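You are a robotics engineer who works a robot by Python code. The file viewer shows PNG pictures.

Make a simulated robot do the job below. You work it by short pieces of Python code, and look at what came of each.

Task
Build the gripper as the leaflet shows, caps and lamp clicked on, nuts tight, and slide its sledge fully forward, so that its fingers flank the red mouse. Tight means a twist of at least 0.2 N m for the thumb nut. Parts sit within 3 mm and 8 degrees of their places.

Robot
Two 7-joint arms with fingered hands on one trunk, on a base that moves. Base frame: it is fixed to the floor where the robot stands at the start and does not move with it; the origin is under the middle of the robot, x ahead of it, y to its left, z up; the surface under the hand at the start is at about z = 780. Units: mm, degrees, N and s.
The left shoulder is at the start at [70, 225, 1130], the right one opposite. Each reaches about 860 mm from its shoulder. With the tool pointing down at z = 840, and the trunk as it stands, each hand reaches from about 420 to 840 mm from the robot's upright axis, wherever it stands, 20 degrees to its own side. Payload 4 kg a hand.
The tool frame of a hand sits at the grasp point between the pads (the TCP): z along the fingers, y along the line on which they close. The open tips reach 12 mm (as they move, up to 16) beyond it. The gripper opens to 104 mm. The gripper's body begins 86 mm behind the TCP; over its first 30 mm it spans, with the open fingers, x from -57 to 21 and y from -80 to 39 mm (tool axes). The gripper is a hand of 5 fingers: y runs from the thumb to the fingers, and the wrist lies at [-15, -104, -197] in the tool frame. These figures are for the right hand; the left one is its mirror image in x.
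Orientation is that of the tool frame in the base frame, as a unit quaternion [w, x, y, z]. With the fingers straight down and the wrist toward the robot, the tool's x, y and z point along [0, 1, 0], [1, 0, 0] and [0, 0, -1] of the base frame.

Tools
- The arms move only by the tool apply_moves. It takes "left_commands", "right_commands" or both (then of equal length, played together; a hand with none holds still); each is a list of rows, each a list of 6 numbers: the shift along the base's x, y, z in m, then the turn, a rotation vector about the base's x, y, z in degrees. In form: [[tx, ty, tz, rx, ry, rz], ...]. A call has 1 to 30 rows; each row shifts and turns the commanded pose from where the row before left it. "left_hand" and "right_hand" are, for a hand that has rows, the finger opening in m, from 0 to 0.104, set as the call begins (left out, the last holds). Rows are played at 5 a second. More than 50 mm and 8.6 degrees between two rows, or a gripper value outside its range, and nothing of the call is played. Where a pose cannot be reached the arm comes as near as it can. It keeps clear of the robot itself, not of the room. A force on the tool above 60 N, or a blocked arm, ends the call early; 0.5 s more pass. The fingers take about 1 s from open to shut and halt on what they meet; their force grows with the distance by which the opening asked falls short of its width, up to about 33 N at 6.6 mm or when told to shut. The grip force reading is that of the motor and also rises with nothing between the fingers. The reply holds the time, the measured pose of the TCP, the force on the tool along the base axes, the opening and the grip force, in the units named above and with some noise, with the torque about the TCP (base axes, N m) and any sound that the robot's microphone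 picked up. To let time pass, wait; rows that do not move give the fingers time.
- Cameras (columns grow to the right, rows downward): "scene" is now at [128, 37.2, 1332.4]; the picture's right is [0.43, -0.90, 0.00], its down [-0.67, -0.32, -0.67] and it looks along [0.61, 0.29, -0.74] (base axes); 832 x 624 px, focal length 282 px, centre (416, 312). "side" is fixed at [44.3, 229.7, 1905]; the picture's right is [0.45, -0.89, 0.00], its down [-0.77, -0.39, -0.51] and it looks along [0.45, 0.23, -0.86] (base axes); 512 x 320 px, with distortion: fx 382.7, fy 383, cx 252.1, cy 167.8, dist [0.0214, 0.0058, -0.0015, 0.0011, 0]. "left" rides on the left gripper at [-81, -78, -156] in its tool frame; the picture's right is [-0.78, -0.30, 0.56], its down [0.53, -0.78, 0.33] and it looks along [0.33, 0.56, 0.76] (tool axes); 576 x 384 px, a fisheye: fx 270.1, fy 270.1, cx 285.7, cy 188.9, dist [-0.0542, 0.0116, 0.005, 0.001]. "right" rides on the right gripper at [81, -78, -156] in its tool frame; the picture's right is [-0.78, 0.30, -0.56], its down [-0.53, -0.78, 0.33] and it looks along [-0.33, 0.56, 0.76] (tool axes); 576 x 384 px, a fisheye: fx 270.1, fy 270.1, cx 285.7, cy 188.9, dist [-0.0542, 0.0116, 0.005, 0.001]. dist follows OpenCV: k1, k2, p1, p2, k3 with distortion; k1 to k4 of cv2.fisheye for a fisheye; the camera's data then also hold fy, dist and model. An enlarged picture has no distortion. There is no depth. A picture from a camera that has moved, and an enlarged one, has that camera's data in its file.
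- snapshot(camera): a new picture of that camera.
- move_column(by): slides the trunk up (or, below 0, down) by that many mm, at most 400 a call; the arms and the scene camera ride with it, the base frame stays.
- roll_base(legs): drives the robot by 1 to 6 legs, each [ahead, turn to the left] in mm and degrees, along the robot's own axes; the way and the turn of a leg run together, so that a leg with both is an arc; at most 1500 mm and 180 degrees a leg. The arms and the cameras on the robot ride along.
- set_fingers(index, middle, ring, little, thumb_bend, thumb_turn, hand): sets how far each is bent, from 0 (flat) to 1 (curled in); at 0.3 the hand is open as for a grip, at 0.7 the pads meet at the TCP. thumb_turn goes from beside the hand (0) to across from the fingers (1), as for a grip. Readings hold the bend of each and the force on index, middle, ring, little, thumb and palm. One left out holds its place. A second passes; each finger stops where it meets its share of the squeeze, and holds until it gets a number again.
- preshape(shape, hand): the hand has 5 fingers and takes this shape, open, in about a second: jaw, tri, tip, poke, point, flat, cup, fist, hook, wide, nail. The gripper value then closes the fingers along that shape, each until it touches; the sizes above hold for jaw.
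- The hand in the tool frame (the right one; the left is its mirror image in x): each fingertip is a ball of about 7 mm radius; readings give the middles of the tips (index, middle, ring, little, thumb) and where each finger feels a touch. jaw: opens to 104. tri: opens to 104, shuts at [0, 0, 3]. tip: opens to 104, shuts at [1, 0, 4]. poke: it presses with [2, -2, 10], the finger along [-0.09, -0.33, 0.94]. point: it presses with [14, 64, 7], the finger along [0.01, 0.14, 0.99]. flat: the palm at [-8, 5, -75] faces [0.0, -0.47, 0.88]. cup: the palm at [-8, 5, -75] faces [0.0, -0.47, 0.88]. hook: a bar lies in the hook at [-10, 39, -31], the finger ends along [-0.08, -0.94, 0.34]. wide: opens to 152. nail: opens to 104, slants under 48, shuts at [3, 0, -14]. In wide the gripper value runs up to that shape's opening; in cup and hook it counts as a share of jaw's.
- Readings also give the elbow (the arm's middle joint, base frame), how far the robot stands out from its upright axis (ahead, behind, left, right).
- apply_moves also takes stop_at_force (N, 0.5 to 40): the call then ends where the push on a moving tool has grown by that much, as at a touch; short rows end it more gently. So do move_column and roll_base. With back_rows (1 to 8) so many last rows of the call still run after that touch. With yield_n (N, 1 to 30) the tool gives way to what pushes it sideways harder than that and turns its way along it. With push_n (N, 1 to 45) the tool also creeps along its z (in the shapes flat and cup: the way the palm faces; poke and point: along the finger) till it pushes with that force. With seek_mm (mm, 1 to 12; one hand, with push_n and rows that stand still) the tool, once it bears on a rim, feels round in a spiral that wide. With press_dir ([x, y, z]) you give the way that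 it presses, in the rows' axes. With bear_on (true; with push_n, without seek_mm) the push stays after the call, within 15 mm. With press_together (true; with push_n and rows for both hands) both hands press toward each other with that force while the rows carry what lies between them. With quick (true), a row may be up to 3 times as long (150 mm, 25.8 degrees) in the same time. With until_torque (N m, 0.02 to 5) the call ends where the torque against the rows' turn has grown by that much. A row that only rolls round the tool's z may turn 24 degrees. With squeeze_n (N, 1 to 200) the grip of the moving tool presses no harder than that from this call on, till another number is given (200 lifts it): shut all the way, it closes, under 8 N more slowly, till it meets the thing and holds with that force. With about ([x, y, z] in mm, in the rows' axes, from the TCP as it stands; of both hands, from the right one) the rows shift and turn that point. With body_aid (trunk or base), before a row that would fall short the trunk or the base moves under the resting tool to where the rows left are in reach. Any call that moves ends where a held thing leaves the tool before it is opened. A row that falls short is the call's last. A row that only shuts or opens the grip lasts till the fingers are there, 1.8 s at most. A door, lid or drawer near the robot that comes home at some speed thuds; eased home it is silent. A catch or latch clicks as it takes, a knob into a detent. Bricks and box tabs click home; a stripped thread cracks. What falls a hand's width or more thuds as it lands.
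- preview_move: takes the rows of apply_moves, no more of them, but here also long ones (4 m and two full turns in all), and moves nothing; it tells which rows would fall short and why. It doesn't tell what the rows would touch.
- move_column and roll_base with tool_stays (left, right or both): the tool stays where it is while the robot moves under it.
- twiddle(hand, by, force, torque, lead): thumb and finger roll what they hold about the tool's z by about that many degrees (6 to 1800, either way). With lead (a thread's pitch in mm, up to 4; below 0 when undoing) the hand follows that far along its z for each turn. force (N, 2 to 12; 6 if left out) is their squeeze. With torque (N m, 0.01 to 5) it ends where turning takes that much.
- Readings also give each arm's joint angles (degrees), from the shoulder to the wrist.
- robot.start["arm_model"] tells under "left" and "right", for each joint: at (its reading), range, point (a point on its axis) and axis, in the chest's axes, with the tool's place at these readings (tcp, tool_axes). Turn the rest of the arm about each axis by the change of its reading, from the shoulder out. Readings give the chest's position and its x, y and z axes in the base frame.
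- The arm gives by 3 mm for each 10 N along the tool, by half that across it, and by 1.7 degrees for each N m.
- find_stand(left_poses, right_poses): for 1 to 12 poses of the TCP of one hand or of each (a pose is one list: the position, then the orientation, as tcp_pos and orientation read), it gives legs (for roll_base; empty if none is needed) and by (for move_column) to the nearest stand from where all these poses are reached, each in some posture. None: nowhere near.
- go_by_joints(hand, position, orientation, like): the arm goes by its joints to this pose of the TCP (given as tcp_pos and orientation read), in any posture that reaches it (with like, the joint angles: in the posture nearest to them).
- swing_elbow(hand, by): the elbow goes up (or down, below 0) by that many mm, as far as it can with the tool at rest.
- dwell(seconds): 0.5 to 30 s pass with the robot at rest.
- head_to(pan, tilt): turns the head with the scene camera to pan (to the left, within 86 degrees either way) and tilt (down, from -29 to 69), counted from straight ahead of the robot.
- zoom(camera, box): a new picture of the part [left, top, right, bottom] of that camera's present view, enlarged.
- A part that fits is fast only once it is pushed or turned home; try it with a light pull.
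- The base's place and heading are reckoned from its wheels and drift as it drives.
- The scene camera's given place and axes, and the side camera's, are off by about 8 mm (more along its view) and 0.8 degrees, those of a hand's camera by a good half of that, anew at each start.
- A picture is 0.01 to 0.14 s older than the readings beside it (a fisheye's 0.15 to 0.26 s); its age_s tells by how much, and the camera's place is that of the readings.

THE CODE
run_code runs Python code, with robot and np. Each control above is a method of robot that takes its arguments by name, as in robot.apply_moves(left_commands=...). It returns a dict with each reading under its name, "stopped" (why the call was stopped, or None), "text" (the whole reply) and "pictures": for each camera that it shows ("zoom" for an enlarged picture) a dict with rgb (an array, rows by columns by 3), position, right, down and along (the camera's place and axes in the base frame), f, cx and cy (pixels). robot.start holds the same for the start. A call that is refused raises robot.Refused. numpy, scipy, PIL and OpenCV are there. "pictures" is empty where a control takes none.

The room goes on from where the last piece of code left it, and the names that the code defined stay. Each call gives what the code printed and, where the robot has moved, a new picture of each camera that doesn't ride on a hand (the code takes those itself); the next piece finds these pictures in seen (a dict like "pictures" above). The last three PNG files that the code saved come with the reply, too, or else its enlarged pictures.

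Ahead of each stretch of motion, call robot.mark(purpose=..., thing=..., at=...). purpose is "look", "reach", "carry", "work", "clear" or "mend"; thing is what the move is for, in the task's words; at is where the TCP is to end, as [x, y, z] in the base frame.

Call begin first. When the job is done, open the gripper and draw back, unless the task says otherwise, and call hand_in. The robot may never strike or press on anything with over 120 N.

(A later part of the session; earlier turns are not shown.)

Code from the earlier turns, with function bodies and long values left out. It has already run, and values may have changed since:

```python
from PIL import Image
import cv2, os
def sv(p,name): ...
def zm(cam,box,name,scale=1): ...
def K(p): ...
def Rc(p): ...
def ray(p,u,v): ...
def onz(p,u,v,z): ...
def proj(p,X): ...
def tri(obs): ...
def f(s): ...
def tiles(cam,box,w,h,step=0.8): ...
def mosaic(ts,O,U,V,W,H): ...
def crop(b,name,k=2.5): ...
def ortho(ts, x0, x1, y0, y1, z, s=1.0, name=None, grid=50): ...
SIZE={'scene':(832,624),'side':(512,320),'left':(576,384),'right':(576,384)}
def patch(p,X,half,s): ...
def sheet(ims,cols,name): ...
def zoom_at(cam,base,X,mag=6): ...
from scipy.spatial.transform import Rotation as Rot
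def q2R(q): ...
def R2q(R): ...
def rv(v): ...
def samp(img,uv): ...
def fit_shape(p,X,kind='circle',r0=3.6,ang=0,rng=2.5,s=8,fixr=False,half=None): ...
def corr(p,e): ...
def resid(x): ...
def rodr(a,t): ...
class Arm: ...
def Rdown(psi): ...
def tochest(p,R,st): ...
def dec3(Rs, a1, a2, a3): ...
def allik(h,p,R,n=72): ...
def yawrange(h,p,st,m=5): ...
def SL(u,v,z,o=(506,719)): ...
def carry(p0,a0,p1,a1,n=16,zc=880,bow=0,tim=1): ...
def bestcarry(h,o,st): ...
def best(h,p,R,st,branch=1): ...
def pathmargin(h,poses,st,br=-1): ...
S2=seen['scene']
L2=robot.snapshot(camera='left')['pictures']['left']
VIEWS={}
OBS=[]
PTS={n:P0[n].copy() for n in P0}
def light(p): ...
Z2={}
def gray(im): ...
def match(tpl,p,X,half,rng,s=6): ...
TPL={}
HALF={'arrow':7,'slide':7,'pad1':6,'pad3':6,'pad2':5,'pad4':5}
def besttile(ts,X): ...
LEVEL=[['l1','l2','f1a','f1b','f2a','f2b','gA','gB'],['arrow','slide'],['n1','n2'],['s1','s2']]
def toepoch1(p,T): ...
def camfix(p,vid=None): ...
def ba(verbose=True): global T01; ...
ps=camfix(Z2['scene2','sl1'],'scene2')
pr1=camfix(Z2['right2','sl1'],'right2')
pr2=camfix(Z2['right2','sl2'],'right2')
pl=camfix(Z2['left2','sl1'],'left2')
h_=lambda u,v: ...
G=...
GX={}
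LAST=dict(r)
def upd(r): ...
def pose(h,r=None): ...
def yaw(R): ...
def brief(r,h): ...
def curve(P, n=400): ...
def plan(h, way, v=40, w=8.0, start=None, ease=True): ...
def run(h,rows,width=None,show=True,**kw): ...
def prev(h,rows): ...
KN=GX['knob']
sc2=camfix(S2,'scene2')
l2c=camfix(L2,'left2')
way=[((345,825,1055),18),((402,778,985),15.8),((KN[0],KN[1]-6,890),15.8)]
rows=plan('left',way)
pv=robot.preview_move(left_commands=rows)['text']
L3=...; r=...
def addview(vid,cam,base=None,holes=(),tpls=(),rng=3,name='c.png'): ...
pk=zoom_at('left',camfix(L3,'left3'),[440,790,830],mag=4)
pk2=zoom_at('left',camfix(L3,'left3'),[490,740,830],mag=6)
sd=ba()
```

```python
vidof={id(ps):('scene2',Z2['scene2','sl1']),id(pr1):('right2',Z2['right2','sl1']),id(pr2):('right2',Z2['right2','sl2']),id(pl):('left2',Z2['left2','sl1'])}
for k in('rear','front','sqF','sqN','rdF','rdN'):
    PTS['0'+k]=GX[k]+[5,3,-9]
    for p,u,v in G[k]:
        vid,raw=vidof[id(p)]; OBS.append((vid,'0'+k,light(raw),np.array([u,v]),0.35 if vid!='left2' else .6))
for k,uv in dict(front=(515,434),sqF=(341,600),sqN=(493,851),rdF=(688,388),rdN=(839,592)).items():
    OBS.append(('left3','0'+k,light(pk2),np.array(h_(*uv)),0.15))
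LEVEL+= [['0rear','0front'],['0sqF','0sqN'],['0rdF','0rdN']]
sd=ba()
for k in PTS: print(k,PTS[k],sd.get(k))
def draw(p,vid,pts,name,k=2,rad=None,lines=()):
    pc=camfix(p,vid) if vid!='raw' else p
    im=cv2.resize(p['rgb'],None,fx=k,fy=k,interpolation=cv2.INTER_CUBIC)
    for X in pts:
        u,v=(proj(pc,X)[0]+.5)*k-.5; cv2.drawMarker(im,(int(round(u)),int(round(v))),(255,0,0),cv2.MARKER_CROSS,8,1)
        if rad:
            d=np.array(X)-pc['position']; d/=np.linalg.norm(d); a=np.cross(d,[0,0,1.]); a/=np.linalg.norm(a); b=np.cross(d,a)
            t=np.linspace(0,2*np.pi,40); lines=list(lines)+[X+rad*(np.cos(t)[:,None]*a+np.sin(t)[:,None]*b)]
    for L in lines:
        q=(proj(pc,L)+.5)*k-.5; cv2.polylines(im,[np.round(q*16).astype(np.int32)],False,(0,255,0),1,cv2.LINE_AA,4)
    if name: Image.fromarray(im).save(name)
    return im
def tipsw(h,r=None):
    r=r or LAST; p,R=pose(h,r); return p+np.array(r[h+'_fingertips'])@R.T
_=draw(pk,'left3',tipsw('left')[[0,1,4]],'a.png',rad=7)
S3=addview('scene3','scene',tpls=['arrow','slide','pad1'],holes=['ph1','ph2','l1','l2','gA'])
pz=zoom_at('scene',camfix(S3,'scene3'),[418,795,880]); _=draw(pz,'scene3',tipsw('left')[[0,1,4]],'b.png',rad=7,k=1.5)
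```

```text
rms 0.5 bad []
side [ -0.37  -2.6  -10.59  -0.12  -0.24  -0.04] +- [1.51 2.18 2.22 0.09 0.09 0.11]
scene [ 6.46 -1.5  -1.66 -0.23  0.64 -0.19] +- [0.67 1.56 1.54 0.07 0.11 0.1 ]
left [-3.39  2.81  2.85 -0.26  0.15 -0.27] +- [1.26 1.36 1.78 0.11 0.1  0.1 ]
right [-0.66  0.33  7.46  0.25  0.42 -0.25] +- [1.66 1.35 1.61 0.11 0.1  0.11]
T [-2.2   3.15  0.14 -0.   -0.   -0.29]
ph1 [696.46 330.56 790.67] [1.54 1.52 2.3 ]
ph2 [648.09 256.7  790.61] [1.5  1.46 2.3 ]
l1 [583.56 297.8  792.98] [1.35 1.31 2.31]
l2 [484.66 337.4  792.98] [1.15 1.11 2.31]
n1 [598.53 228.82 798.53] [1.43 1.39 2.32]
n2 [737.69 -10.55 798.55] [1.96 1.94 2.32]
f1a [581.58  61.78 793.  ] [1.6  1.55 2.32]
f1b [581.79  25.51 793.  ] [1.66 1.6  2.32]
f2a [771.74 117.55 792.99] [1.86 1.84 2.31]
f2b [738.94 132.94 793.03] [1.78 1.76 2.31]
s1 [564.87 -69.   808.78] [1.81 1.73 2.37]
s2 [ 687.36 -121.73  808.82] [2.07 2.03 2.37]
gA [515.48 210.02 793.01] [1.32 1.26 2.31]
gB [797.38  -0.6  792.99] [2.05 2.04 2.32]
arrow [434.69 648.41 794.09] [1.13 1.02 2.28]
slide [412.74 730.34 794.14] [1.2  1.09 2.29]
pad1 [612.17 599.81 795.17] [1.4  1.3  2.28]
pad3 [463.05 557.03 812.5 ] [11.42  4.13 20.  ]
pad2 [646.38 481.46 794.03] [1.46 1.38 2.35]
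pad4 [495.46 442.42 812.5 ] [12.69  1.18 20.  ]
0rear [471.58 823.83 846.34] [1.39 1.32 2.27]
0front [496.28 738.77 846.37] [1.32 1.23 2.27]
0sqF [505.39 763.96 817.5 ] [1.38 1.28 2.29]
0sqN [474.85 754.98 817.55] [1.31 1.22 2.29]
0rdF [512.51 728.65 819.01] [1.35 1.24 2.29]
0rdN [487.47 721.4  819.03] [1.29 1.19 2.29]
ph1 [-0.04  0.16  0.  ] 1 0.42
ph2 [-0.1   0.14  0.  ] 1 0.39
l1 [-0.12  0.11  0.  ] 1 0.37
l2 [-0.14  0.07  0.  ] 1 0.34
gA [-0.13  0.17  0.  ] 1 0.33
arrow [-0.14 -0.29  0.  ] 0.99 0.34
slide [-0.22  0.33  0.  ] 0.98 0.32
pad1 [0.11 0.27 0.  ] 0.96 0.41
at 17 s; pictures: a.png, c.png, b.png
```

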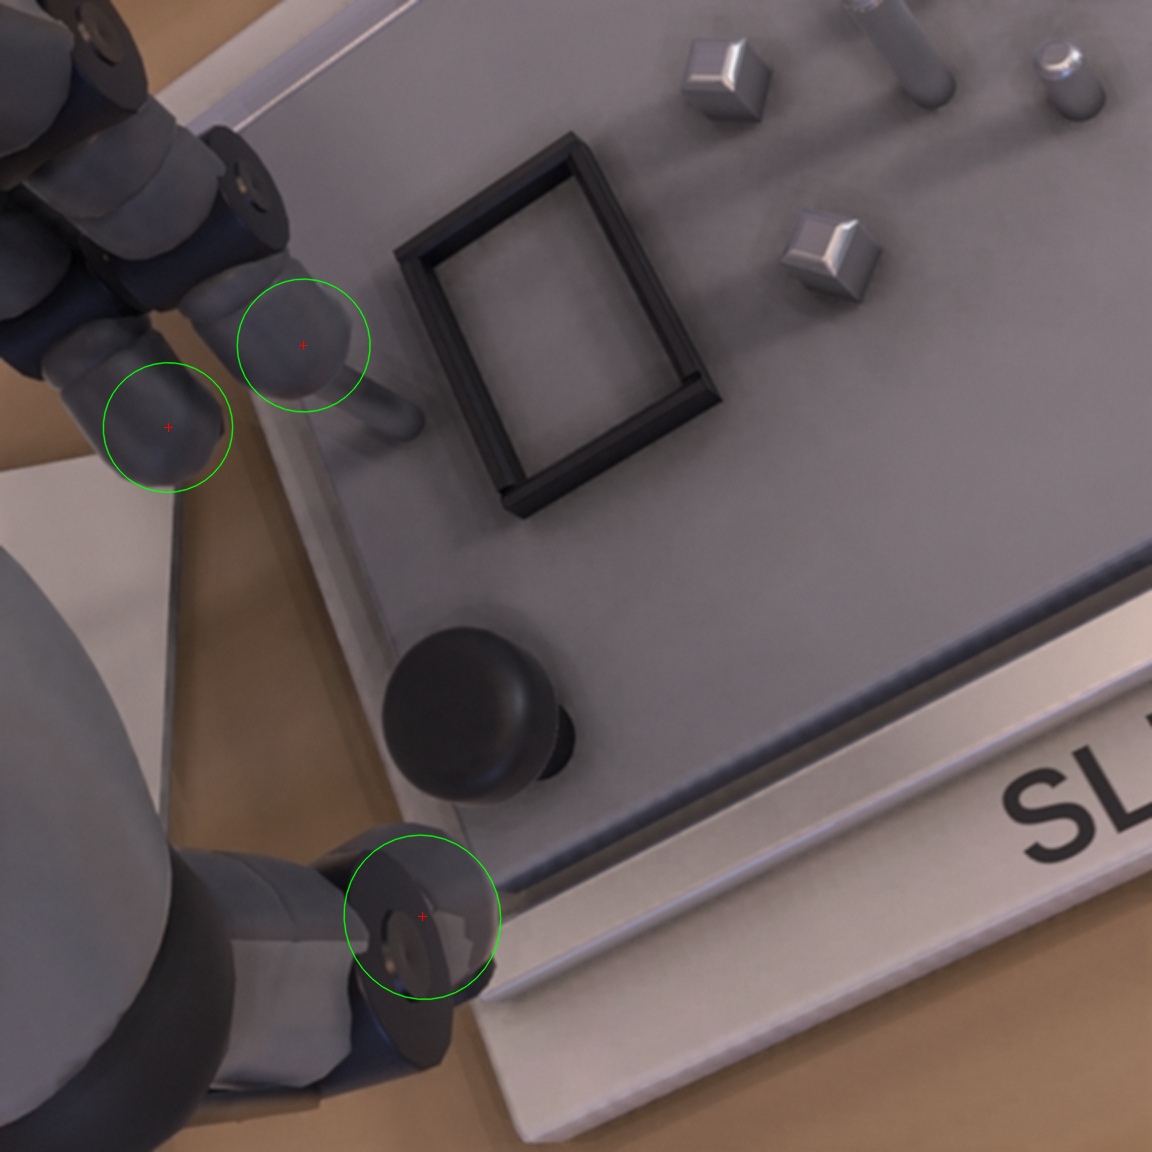

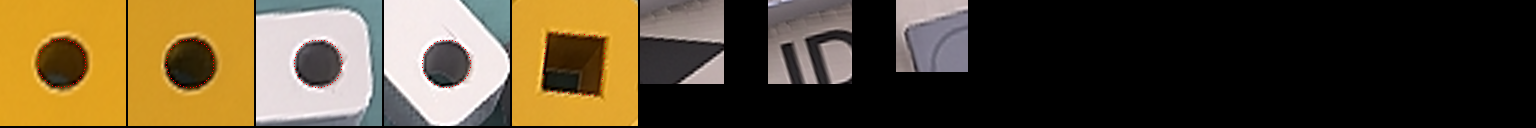

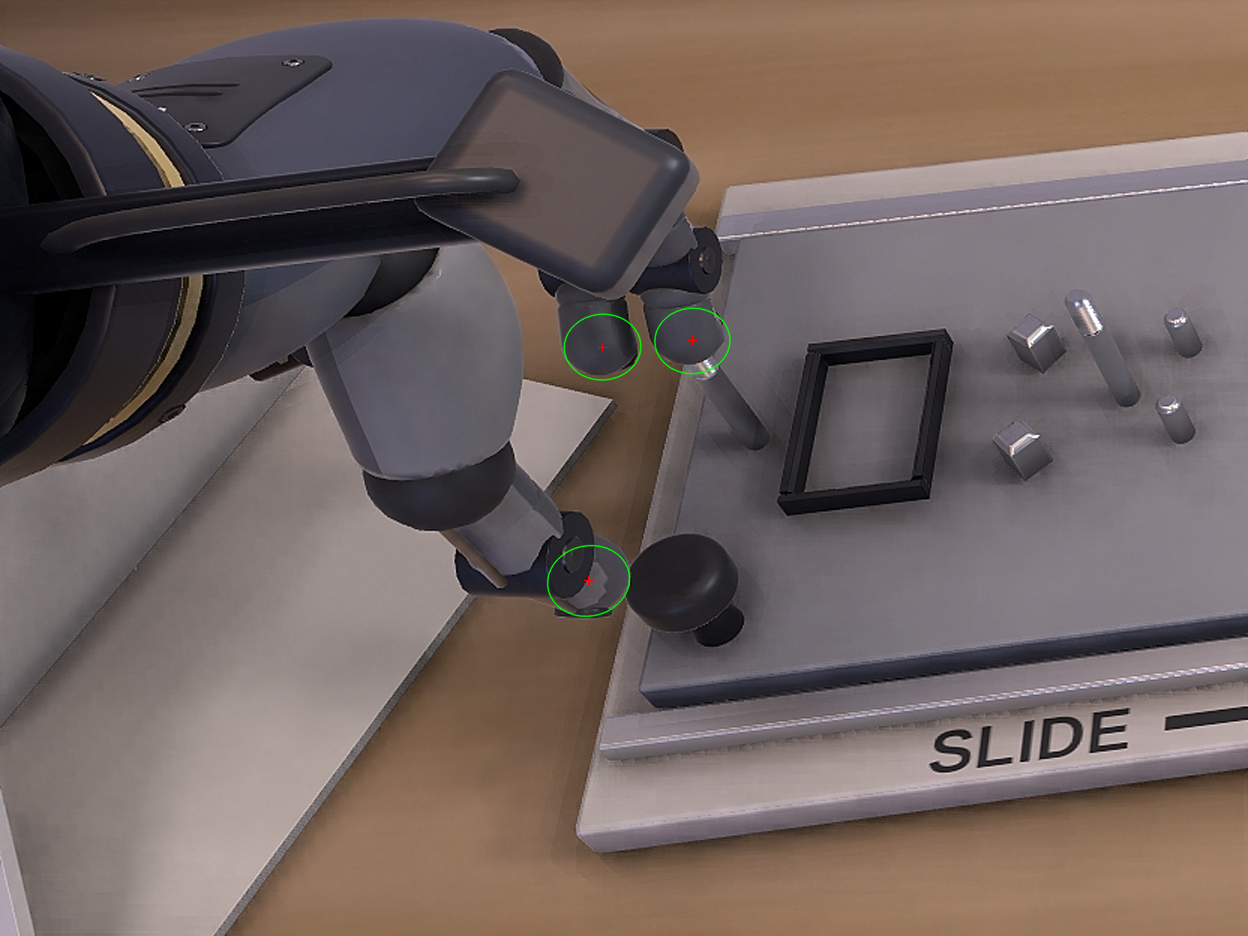

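```python
KN,e=tri([(camfix(pk,'left3'),*h_(453,706)),(camfix(pz,'scene3'),675/1.5,570/1.5),(camfix(Z2['right2','sl1'],'right2'),104,324)]); print(KN,e)
d=PTS['0front'][:2]-PTS['0rear'][:2]; a1=np.degrees(np.arctan2(d[1],d[0]))
psc=camfix(pz,'scene3'); e1=onz(psc,604/1.5,746/1.5,800); e2=onz(psc,1240/1.5,668/1.5,800); print(a1,np.degrees(np.arctan2(*(e2-e1)[1::-1])))
rows=plan('left',[((KN[0],KN[1],870),16.1),((KN[0],KN[1],KN[2]-3),16.1)],v=20)
r=run('left',rows,width=38,stop_at_force=6)
if not r['stopped']:
    r=run('left',[[0]*6],width=0,squeeze_n=12); print(r['left_fingertips'])
L4=robot.snapshot(camera='left')['pictures']['left']; L4['cam']='left'
pk=zoom_at('left',camfix(L4),KN,mag=3); _=draw(pk,None,tipsw('left')[[0,1,4]],'a.png',rad=7,k=1.5)
```

```text
[421.47 808.79 829.84] [0.5087185323827076, 0.11952413067921226, 0.48552420080221137]
-73.81342404151857 -74.15894133453536
t=19.6 stop=None p=[420.9 810.8 829.2] yaw=16.10 tilt=[-0.32 -0.05] F=[0.4, 0.4, -0.4] T=[-0.02, -0.04, 0.02] w=37.3 g=0.0 ff=[0.1, 0.1, 0.0, 0.1, 0.0, 0.0]
   q=[-64.0, 133.7, 36.2, 123.2, 37.6, -44.7, 97.1] chest z=1130.3
   >> left joints allow a turn about the tool's z of: [100.0, -30.0]
t=21.1 stop=None p=[421.3 811.  829.6] yaw=16.10 tilt=[-0.32 -0.05] F=[1.7, 1.2, 1.2] T=[0.02, -0.01, 0.01] w=12.1 g=8.9 ff=[0.7, 1.8, 0.1, 0.0, 1.2, 0.1]
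   q=[-63.9, 133.7, 36.2, 123.2, 37.6, -44.7, 97.0] chest z=1130.3
   >> left joints allow a turn about the tool's z of: [100.0, -30.0]
[[-9.0, 11.9, 4.6], [7.6, 9.0, 4.5], [24.8, -7.7, -56.1], [35.7, -8.0, -62.2], [0.2, -20.1, 3.3]]
at 21 s; pictures: scene, side, a.png
```

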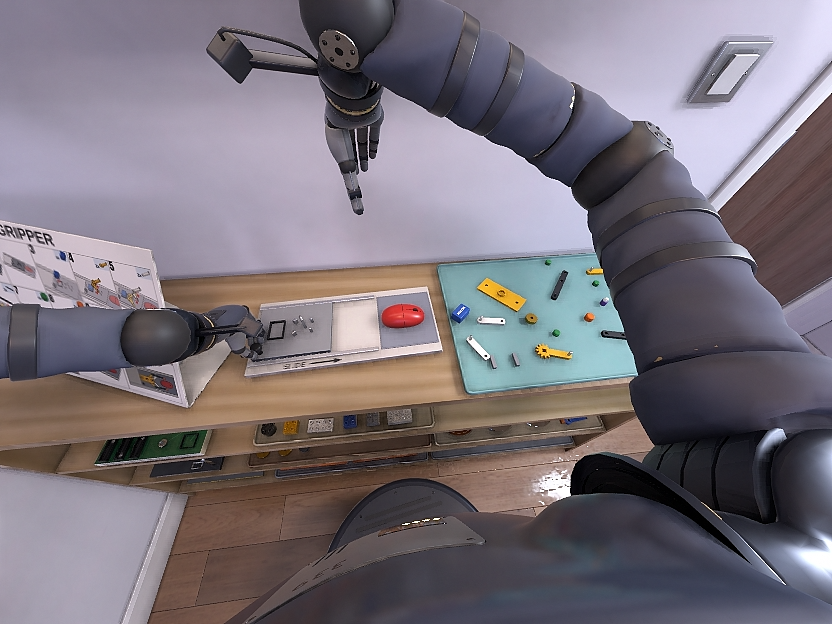

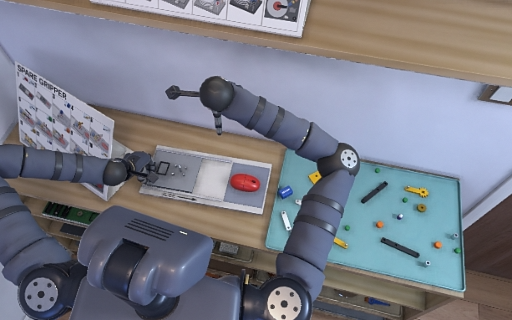

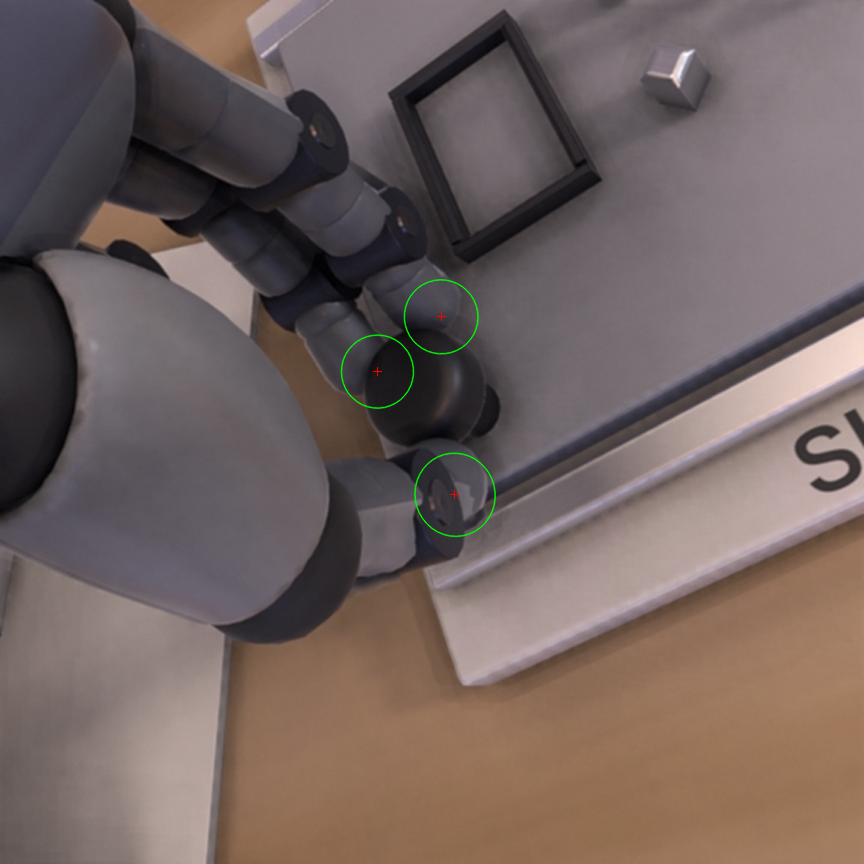

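```python
sdir=np.array([np.cos(np.radians(-74.05)),np.sin(np.radians(-74.05))]); vdir=np.array([-sdir[1],sdir[0]])
rows=[[float(sdir[0]*d/1000),float(sdir[1]*d/1000),0,0,0,0] for d in [5]*19+[2]*6]
pv=robot.preview_move(left_commands=rows)['text']; print(pv)
p0=pose('left')[0]
if 'fall short' not in pv:
    robot.mark(purpose='work',thing='the sledge, slid fully forward',at=[float(x) for x in p0+np.r_[sdir*100,0]])
    r=run('left',rows,stop_at_force=10); print(r['left_fingertips'],(pose('left')[0]-p0)[:2]@sdir)
L5=robot.snapshot(camera='left')['pictures']['left']; L5['cam']='left'
Image.fromarray(L5['rgb']).resize((1152,768),Image.LANCZOS).save('a.png')
```

```text
left hand would fall short: row 15, 16, 17, 18, 19, 22, 25 (row 15: joint 1, 2 at its end (1 is at the shoulder); short by 4.0 mm and 0.0 degrees; another posture of the arm reaches the last pose; with body_aid the robot looks for a place from which the rows are in reach)
left fingertips at the last pose, as now bent (base frame): [[465.0, 703.0, 825.0], [457.0, 718.0, 824.0], [437.0, 730.0, 885.0], [433.0, 740.0, 891.0], [432.0, 702.0, 826.0]]
at 21 s; pictures: scene, side, a.png
```

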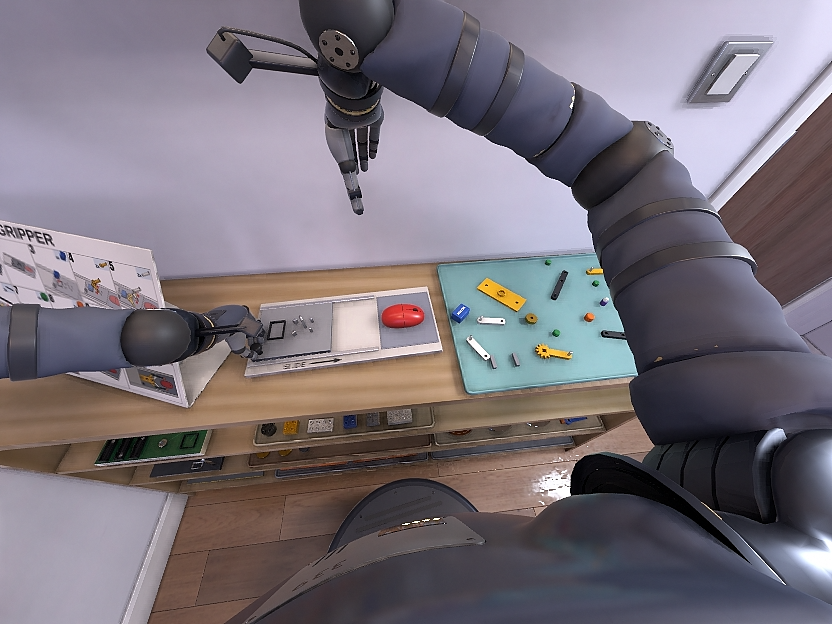

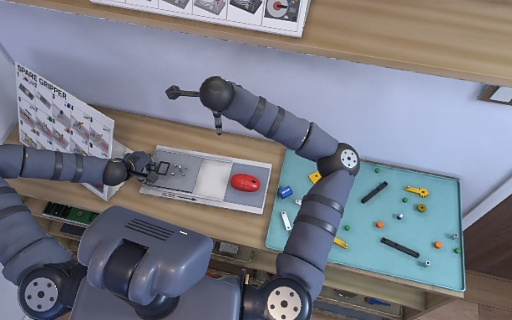

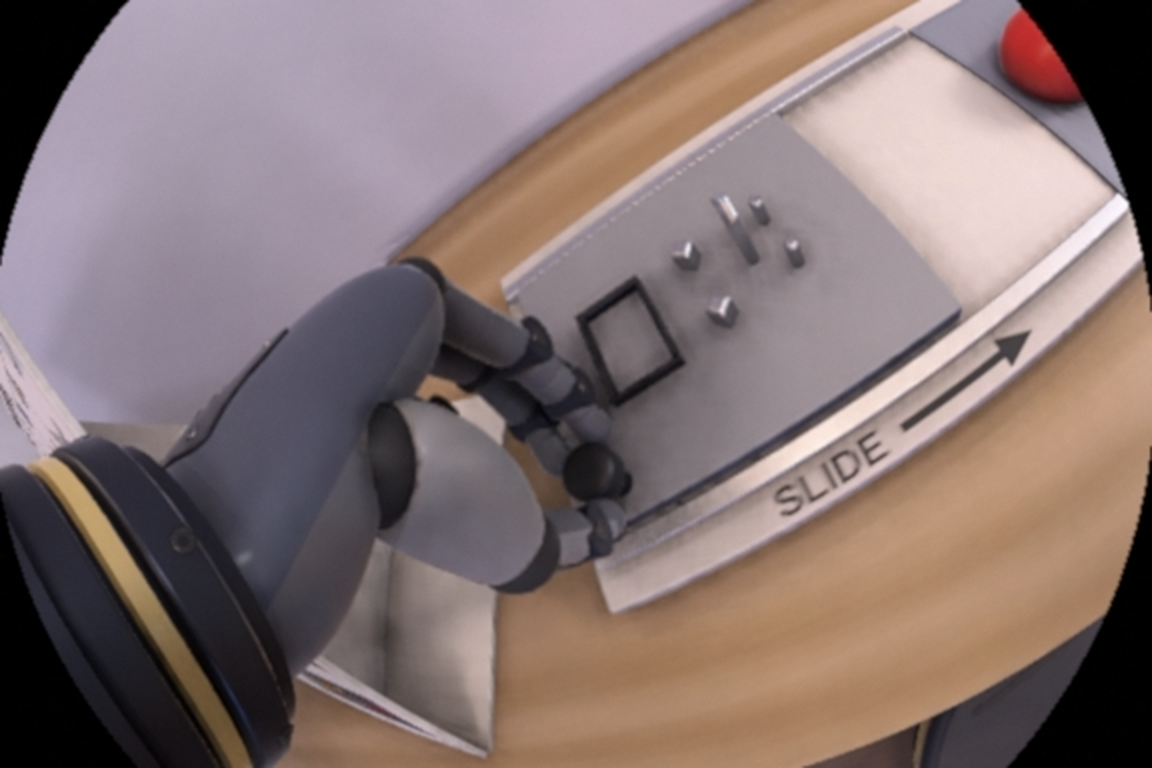

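```python
def stand(r=None):
    r=r or LAST; c=r['chest position']; ax=r['chest axes'][0]; return (c[0],c[1],np.degrees(np.arctan2(ax[1],ax[0])),c[2])
def family(h,p,R,step=3):
    st=stand(); Q,EE,mg,d=allik(h,*tochest(p,R,st)); Z=rv([0,0,st[2]]); sg=1 if h=='left' else -1
    for i in range(0,len(Q),step):
        if mg[i]>0 and EE[i,1]*sg>150: print('  ',Q[i].round(),'elbow',(Z@EE[i]+[st[0],st[1],st[3]]).round(),int(mg[i]))
print(LAST['left_elbow'])
p,R=pose('left'); family('left',p,R,2); print(); family('left',p+np.r_[sdir*100,0],R,2)
```

```text
[137.0, 963.2, 1218.6]
   [ -60.  138.   30.  123. -145.   41.  -76.] elbow [ 151.  948. 1242.] 6
   [ -55.  146.   22.  123. -150.   37.  -64.] elbow [ 174.  922. 1273.] 1
   [-60. 138.  30. 123.  35. -41. 104.] elbow [ 151.  948. 1242.] 6
   [-55. 146.  22. 123.  30. -37. 116.] elbow [ 174.  922. 1273.] 1
   [  15.   18.   -9.  123. -163.   97. -167.] elbow [ 76. 794. 831.] 0
   [  17.   26.  -15.  123. -158.   94. -158.] elbow [ 64. 836. 850.] 6
   [  20.   35.  -22.  123. -153.   90. -150.] elbow [ 56. 874. 877.] 10
   [  25.   42.  -30.  123. -149.   85. -142.] elbow [ 51. 908. 909.] 14
   [  32.   49.  -41.  123. -146.   81. -134.] elbow [ 51. 938. 946.] 17
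   [  42.   55.  -54.  123. -143.   75. -127.] elbow [ 55. 961. 987.] 20
   [  56.   59.  -71.  123. -141.   70. -119.] elbow [  63.  977. 1031.] 20
   [  73.   60.  -90.  123. -140.   64. -112.] elbow [  75.  986. 1076.] 20
   [  89.   59. -110.  123. -140.   58. -104.] elbow [  90.  988. 1121.] 20
   [ 103.   55. -127.  123. -140.   53.  -96.] elbow [ 108.  982. 1164.] 20
   [ 113.   49. -140.  123. -142.   47.  -86.] elbow [ 128.  969. 1205.] 7
   [  13.    1.    1.  123.    6. -100.   -5.] elbow [109. 707. 814.] 14
   [ 14.  10.  -4. 123.  12. -99.   4.] elbow [ 91. 751. 819.] 16
   [ 15.  18.  -9. 123.  17. -97.  13.] elbow [ 76. 794. 831.] 18
   [ 17.  26. -15. 123.  22. -94.  22.] elbow [ 64. 836. 850.] 20
   [ 20.  35. -22. 123.  27. -90.  30.] elbow [ 56. 874. 877.] 20
   [ 25.  42. -30. 123.  31. -85.  38.] elbow [ 51. 908. 909.] 20
   [ 32.  49. -41. 123.  34. -81.  46.] elbow [ 51. 938. 946.] 20
   [ 42.  55. -54. 123.  37. -75.  53.] elbow [ 55. 961. 987.] 20
   [ 56.  59. -71. 123.  39. -70.  61.] elbow [  63.  977. 1031.] 20
   [ 73.  60. -90. 123.  40. -64.  68.] elbow [  75.  986. 1076.] 20
   [  89.   59. -110.  123.   40.  -58.   76.] elbow [  90.  988. 1121.] 20
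   [ 103.   55. -127.  123.   40.  -53.   84.] elbow [ 108.  982. 1164.] 20
   [ 113.   49. -140.  123.   38.  -47.   94.] elbow [ 128.  969. 1205.] 7
   [  14.   -7.    7.  123.   -0. -101.  -14.] elbow [129. 665. 817.] 14

   [  31.   29.  -43.  123. -161.   95. -134.] elbow [120. 863. 885.] 3
   [  39.   34.  -52.  123. -156.   92. -126.] elbow [127. 895. 918.] 8
   [  48.   39.  -63.  123. -152.   88. -118.] elbow [137. 922. 957.] 12
   [  58.   42.  -75.  123. -148.   83. -110.] elbow [148. 941. 998.] 16
   [  70.   43.  -88.  123. -145.   78. -102.] elbow [ 161.  952. 1042.] 19
   [  81.   43. -101.  123. -142.   73.  -95.] elbow [ 175.  955. 1088.] 20
   [  92.   40. -113.  123. -141.   67.  -87.] elbow [ 190.  950. 1132.] 20
   [ 102.   36. -124.  123. -140.   62.  -80.] elbow [ 205.  937. 1175.] 20
   [ 110.   31. -134.  123. -139.   56.  -72.] elbow [ 220.  916. 1215.] 13
   [ 116.   24. -142.  123. -140.   50.  -63.] elbow [ 235.  888. 1250.] 4
   [ 12.  -9. -12. 123.  -9. -99.   1.] elbow [123. 644. 816.] 13
   [  14.   -1.  -17.  123.   -4. -100.   10.] elbow [117. 691. 815.] 14
   [  17.    7.  -23.  123.    2. -101.   19.] elbow [114. 738. 821.] 14
   [  21.   15.  -29.  123.    8. -100.   28.] elbow [113. 783. 835.] 15
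   [ 25.  22. -35. 123.  14. -98.  37.] elbow [115. 825. 857.] 17
   [ 31.  29. -43. 123.  19. -95.  46.] elbow [120. 863. 885.] 19
   [ 39.  34. -52. 123.  24. -92.  54.] elbow [127. 895. 918.] 20
   [ 48.  39. -63. 123.  28. -88.  62.] elbow [137. 922. 957.] 20
   [ 58.  42. -75. 123.  32. -83.  70.] elbow [148. 941. 998.] 20
   [ 70.  43. -88. 123.  35. -78.  78.] elbow [ 161.  952. 1042.] 20
   [  81.   43. -101.  123.   38.  -73.   85.] elbow [ 175.  955. 1088.] 20
   [  92.   40. -113.  123.   39.  -67.   93.] elbow [ 190.  950. 1132.] 20
   [ 102.   36. -124.  123.   40.  -62.  100.] elbow [ 205.  937. 1175.] 20
   [ 110.   31. -134.  123.   41.  -56.  108.] elbow [ 220.  916. 1215.] 13
   [ 116.   24. -142.  123.   40.  -50.  117.] elbow [ 235.  888. 1250.] 4
at 21 s; pictures: none, as the robot has not moved
```

```python
rows=[[float(sdir[0]*d/1000),float(sdir[1]*d/1000),0,float(-vdir[0]*a),float(-vdir[1]*a),0] for d,a in [(5,0)]*4+[(5,.75)]*15+[(2,0)]*6]
pv=robot.preview_move(left_commands=rows)['text']; print(pv)
p0=pose('left')[0]
if 'fall short' not in pv:
    robot.mark(purpose='work',thing='the sledge, slid fully forward',at=[float(x) for x in p0+np.r_[sdir*100,0]])
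    r=run('left',rows,stop_at_force=10); print(r['left_fingertips'],(pose('left')[0]-p0)[:2]@sdir)
L5=robot.snapshot(camera='left')['pictures']['left']; L5['cam']='left'
Image.fromarray(L5['rgb']).resize((1152,768),Image.LANCZOS).save('a.png')
```

```text
left hand would fall short: row 24 (row 24: joint 1, 2 at its end (1 is at the shoulder); short by 3.0 mm and 0.0 degrees; another posture of the arm reaches the last pose; with body_aid the robot looks for a place from which the rows are in reach)
left fingertips at the last pose, as now bent (base frame): [[465.0, 702.0, 827.0], [458.0, 717.0, 823.0], [434.0, 740.0, 879.0], [430.0, 751.0, 883.0], [432.0, 702.0, 826.0]]
at 21 s; pictures: scene, side, a.png
```

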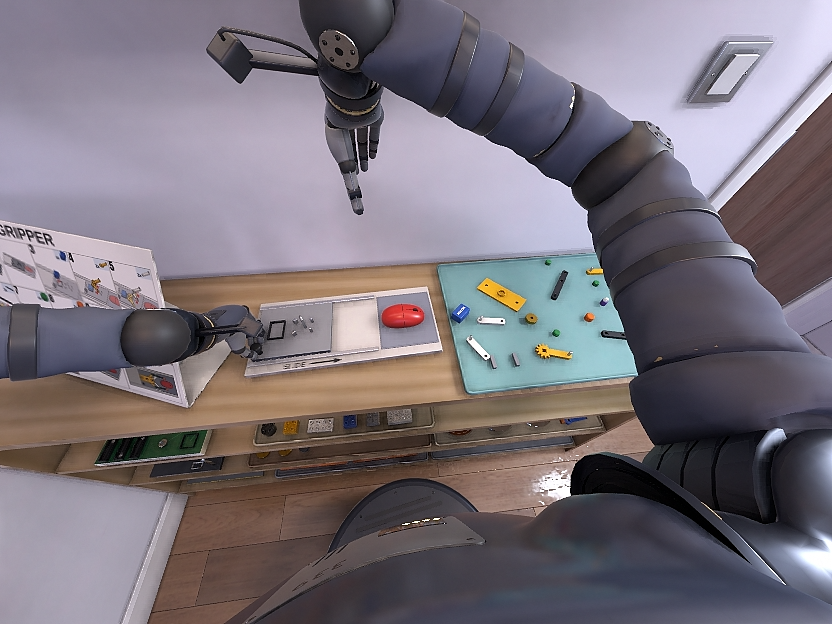

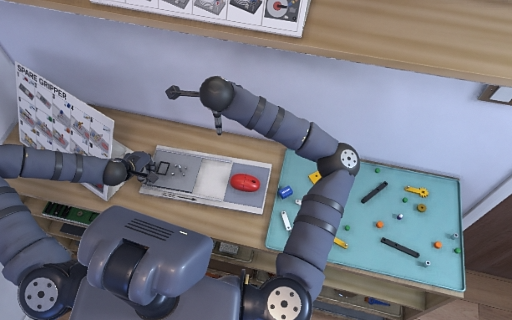

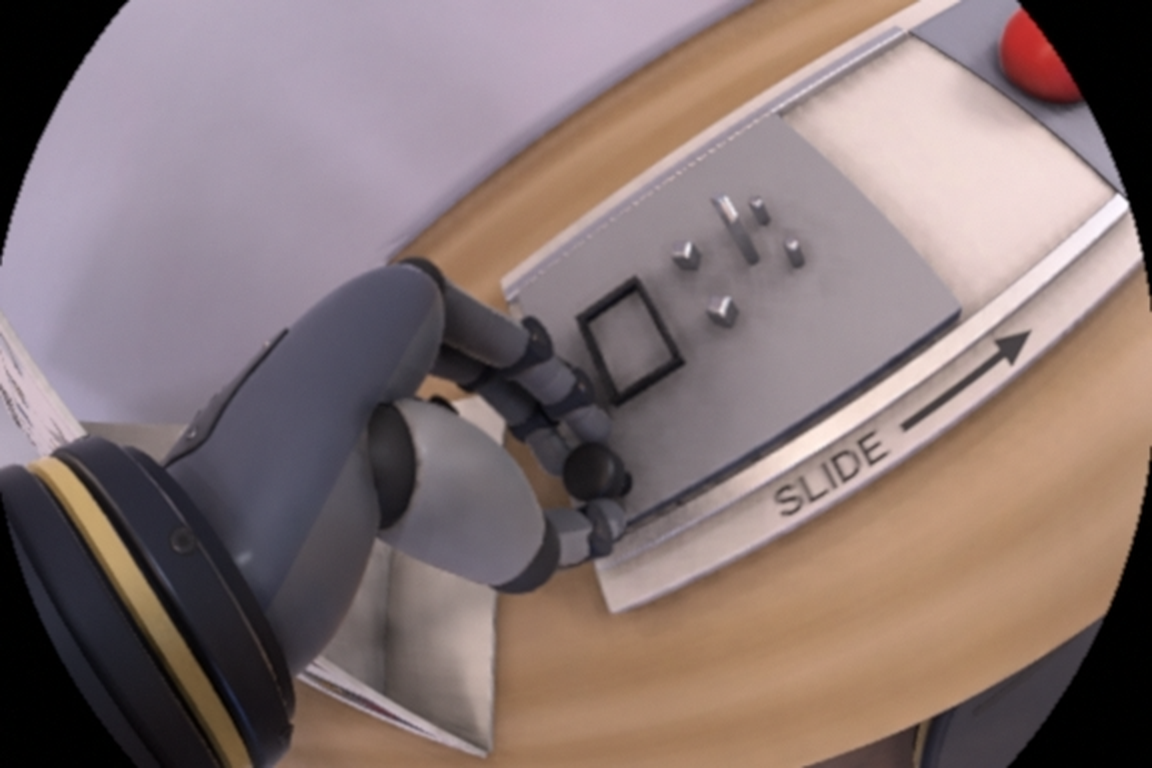

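```python
rows=[[float(sdir[0]*d/1000),float(sdir[1]*d/1000),0,float(-vdir[0]*a),float(-vdir[1]*a),0] for d,a in [(5,0)]*3+[(5,.85)]*16+[(2,.3)]*6]
pv=robot.preview_move(left_commands=rows)['text']; print(pv)
p0=pose('left')[0]
if 'fall short' not in pv:
    robot.mark(purpose='work',thing='the sledge, slid fully forward',at=[float(x) for x in p0+np.r_[sdir*100,0]])
    r=run('left',rows,stop_at_force=10); print(r['left_fingertips'],(pose('left')[0]-p0)[:2]@sdir)
    L5=robot.snapshot(camera='left')['pictures']['left']; L5['cam']='left'
    Image.fromarray(L5['rgb']).resize((1152,768),Image.LANCZOS).save('a.png')
```

```text
every row is in reach
left fingertips at the last pose, as now bent (base frame): [[465.0, 702.0, 828.0], [458.0, 716.0, 822.0], [434.0, 744.0, 876.0], [429.0, 755.0, 879.0], [432.0, 702.0, 826.0]]
t=26.7 stop=stopped in row 25 (left hand): the force on the tool changed by as much as was asked; the commanded pose now lies on the row's line, as far along as the tool got p=[449.3 716.  829.8] yaw=16.17 tilt=[-14.    -4.29] F=[-0.7, 0.6, 3.7] T=[0.1, 0.04, -0.02] w=10.2 g=11.3 ff=[7.0, 7.9, 0.0, 0.0, 10.6, 0.0]
   q=[-65.9, 145.4, 36.7, 123.4, 27.7, -38.2, 124.1] chest z=1129.4
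   >> left joints allow a turn about the tool's z of: [30.0, 0.0]
   >> stopped in row 25 (left hand): the force on the tool changed by as much as was asked; the commanded pose now lies on the row's line, as far along as the tool got
[[-8.9, 9.8, 3.6], [8.5, 7.8, 3.6], [25.5, -4.6, -66.4], [36.6, -5.2, -70.6], [0.8, -18.2, 3.0]] 99.03703251429397
at 27 s; pictures: scene, side, a.png
```

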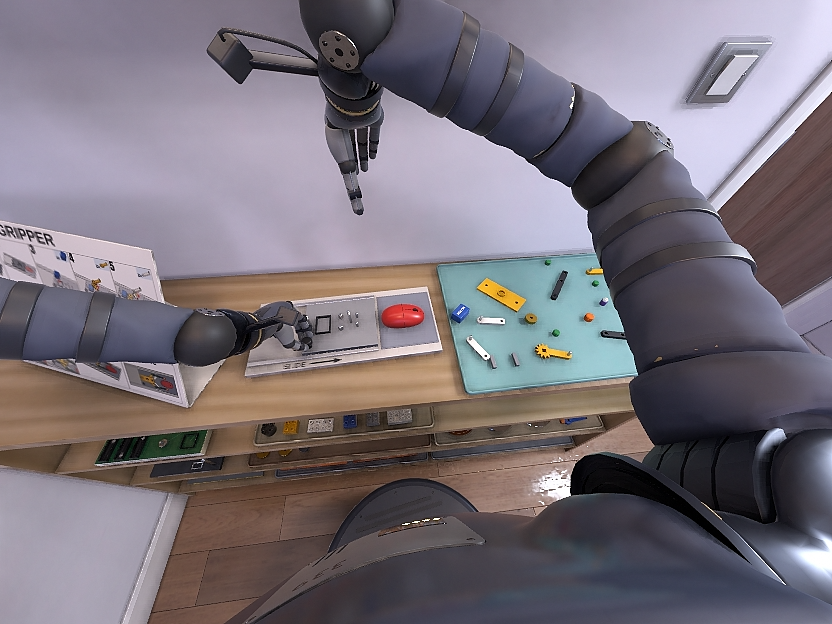

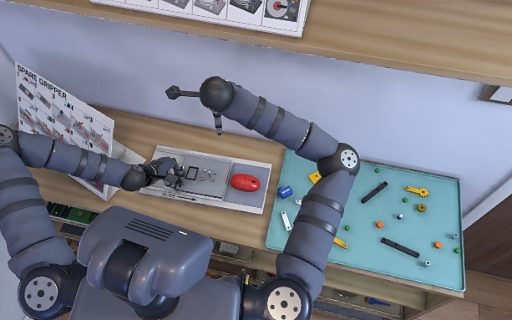

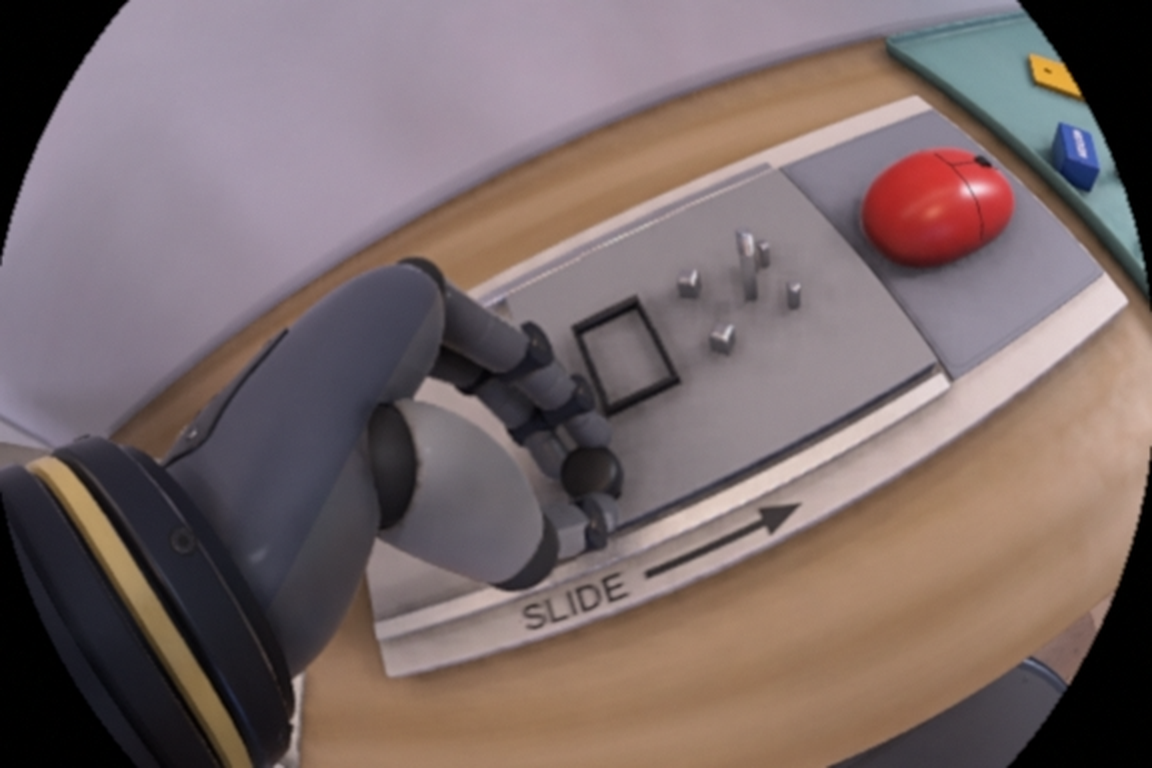

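```python
addview('left5','left',L5,tpls=['arrow','slide','pad2'])
S5=addview('scene5','scene',tpls=['arrow','slide','pad2'],holes=['ph1','l1','l2','gA'])
sd=ba(); print(PTS['arrow'],sd['arrow'],np.linalg.norm(PTS['0front']-PTS['0rear']),np.linalg.norm(PTS['ph1']-PTS['ph2']))
D100=np.r_[sdir*100,0]
pk5=zoom_at('left',camfix(L5,'left5'),PTS['0front']+D100-[0,0,20],mag=6)
_=draw(pk5,'left5',[PTS['0'+k]+D100 for k in('front','sqF','sqN','rdF','rdN')],'a.png')
pz5=zoom_at('scene',camfix(S5,'scene5'),PTS['0front']+D100-[0,0,20])
_=draw(pz5,'scene5',[PTS['0'+k]+D100 for k in('rear','front','sqF','sqN','rdF','rdN')],'b.png')
```

```text
arrow [-1.79 -1.29  0.  ] 0.97 0.11
slide [-2.11  0.22  0.  ] 0.9 0.11
pad2 [ 0.63 -1.64  0.  ] 0.75 0.21
ph1 [-0.1  0.3  0. ] 1 0.42
l1 [-0.14  0.26  0.  ] 1 0.38
l2 [-0.18  0.21  0.  ] 1 0.34
gA [-0.13  0.27  0.  ] 1 0.33
arrow [-0.27 -0.14  0.  ] 0.99 0.34
slide [-0.33  0.42  0.  ] 0.97 0.32
pad2 [0.38 0.33 0.  ] 0.97 0.42
rms 0.61 bad [('left5', 'arrow', 3.8)]
side [ 0.02 -2.72 -7.94 -0.19 -0.14  0.16] +- [1.47 1.98 1.7  0.09 0.08 0.09]
scene [ 6.19 -0.54 -0.95 -0.27  0.79 -0.03] +- [0.59 1.12 1.11 0.06 0.08 0.09]
left [-2.62  2.95  3.96 -0.1   0.36 -0.12] +- [0.89 0.95 1.48 0.11 0.09 0.08]
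right [-0.73  2.33  8.1   0.09  0.45 -0.11] +- [1.19 1.18 1.34 0.1  0.1  0.09]
T [-3.85  4.21  0.16  0.01 -0.   -0.23]
[433.7  646.72 794.23] [1.02 0.85 1.9 ] 88.3026145938995 88.05200217609837
at 27 s; pictures: c.png, a.png, b.png
```

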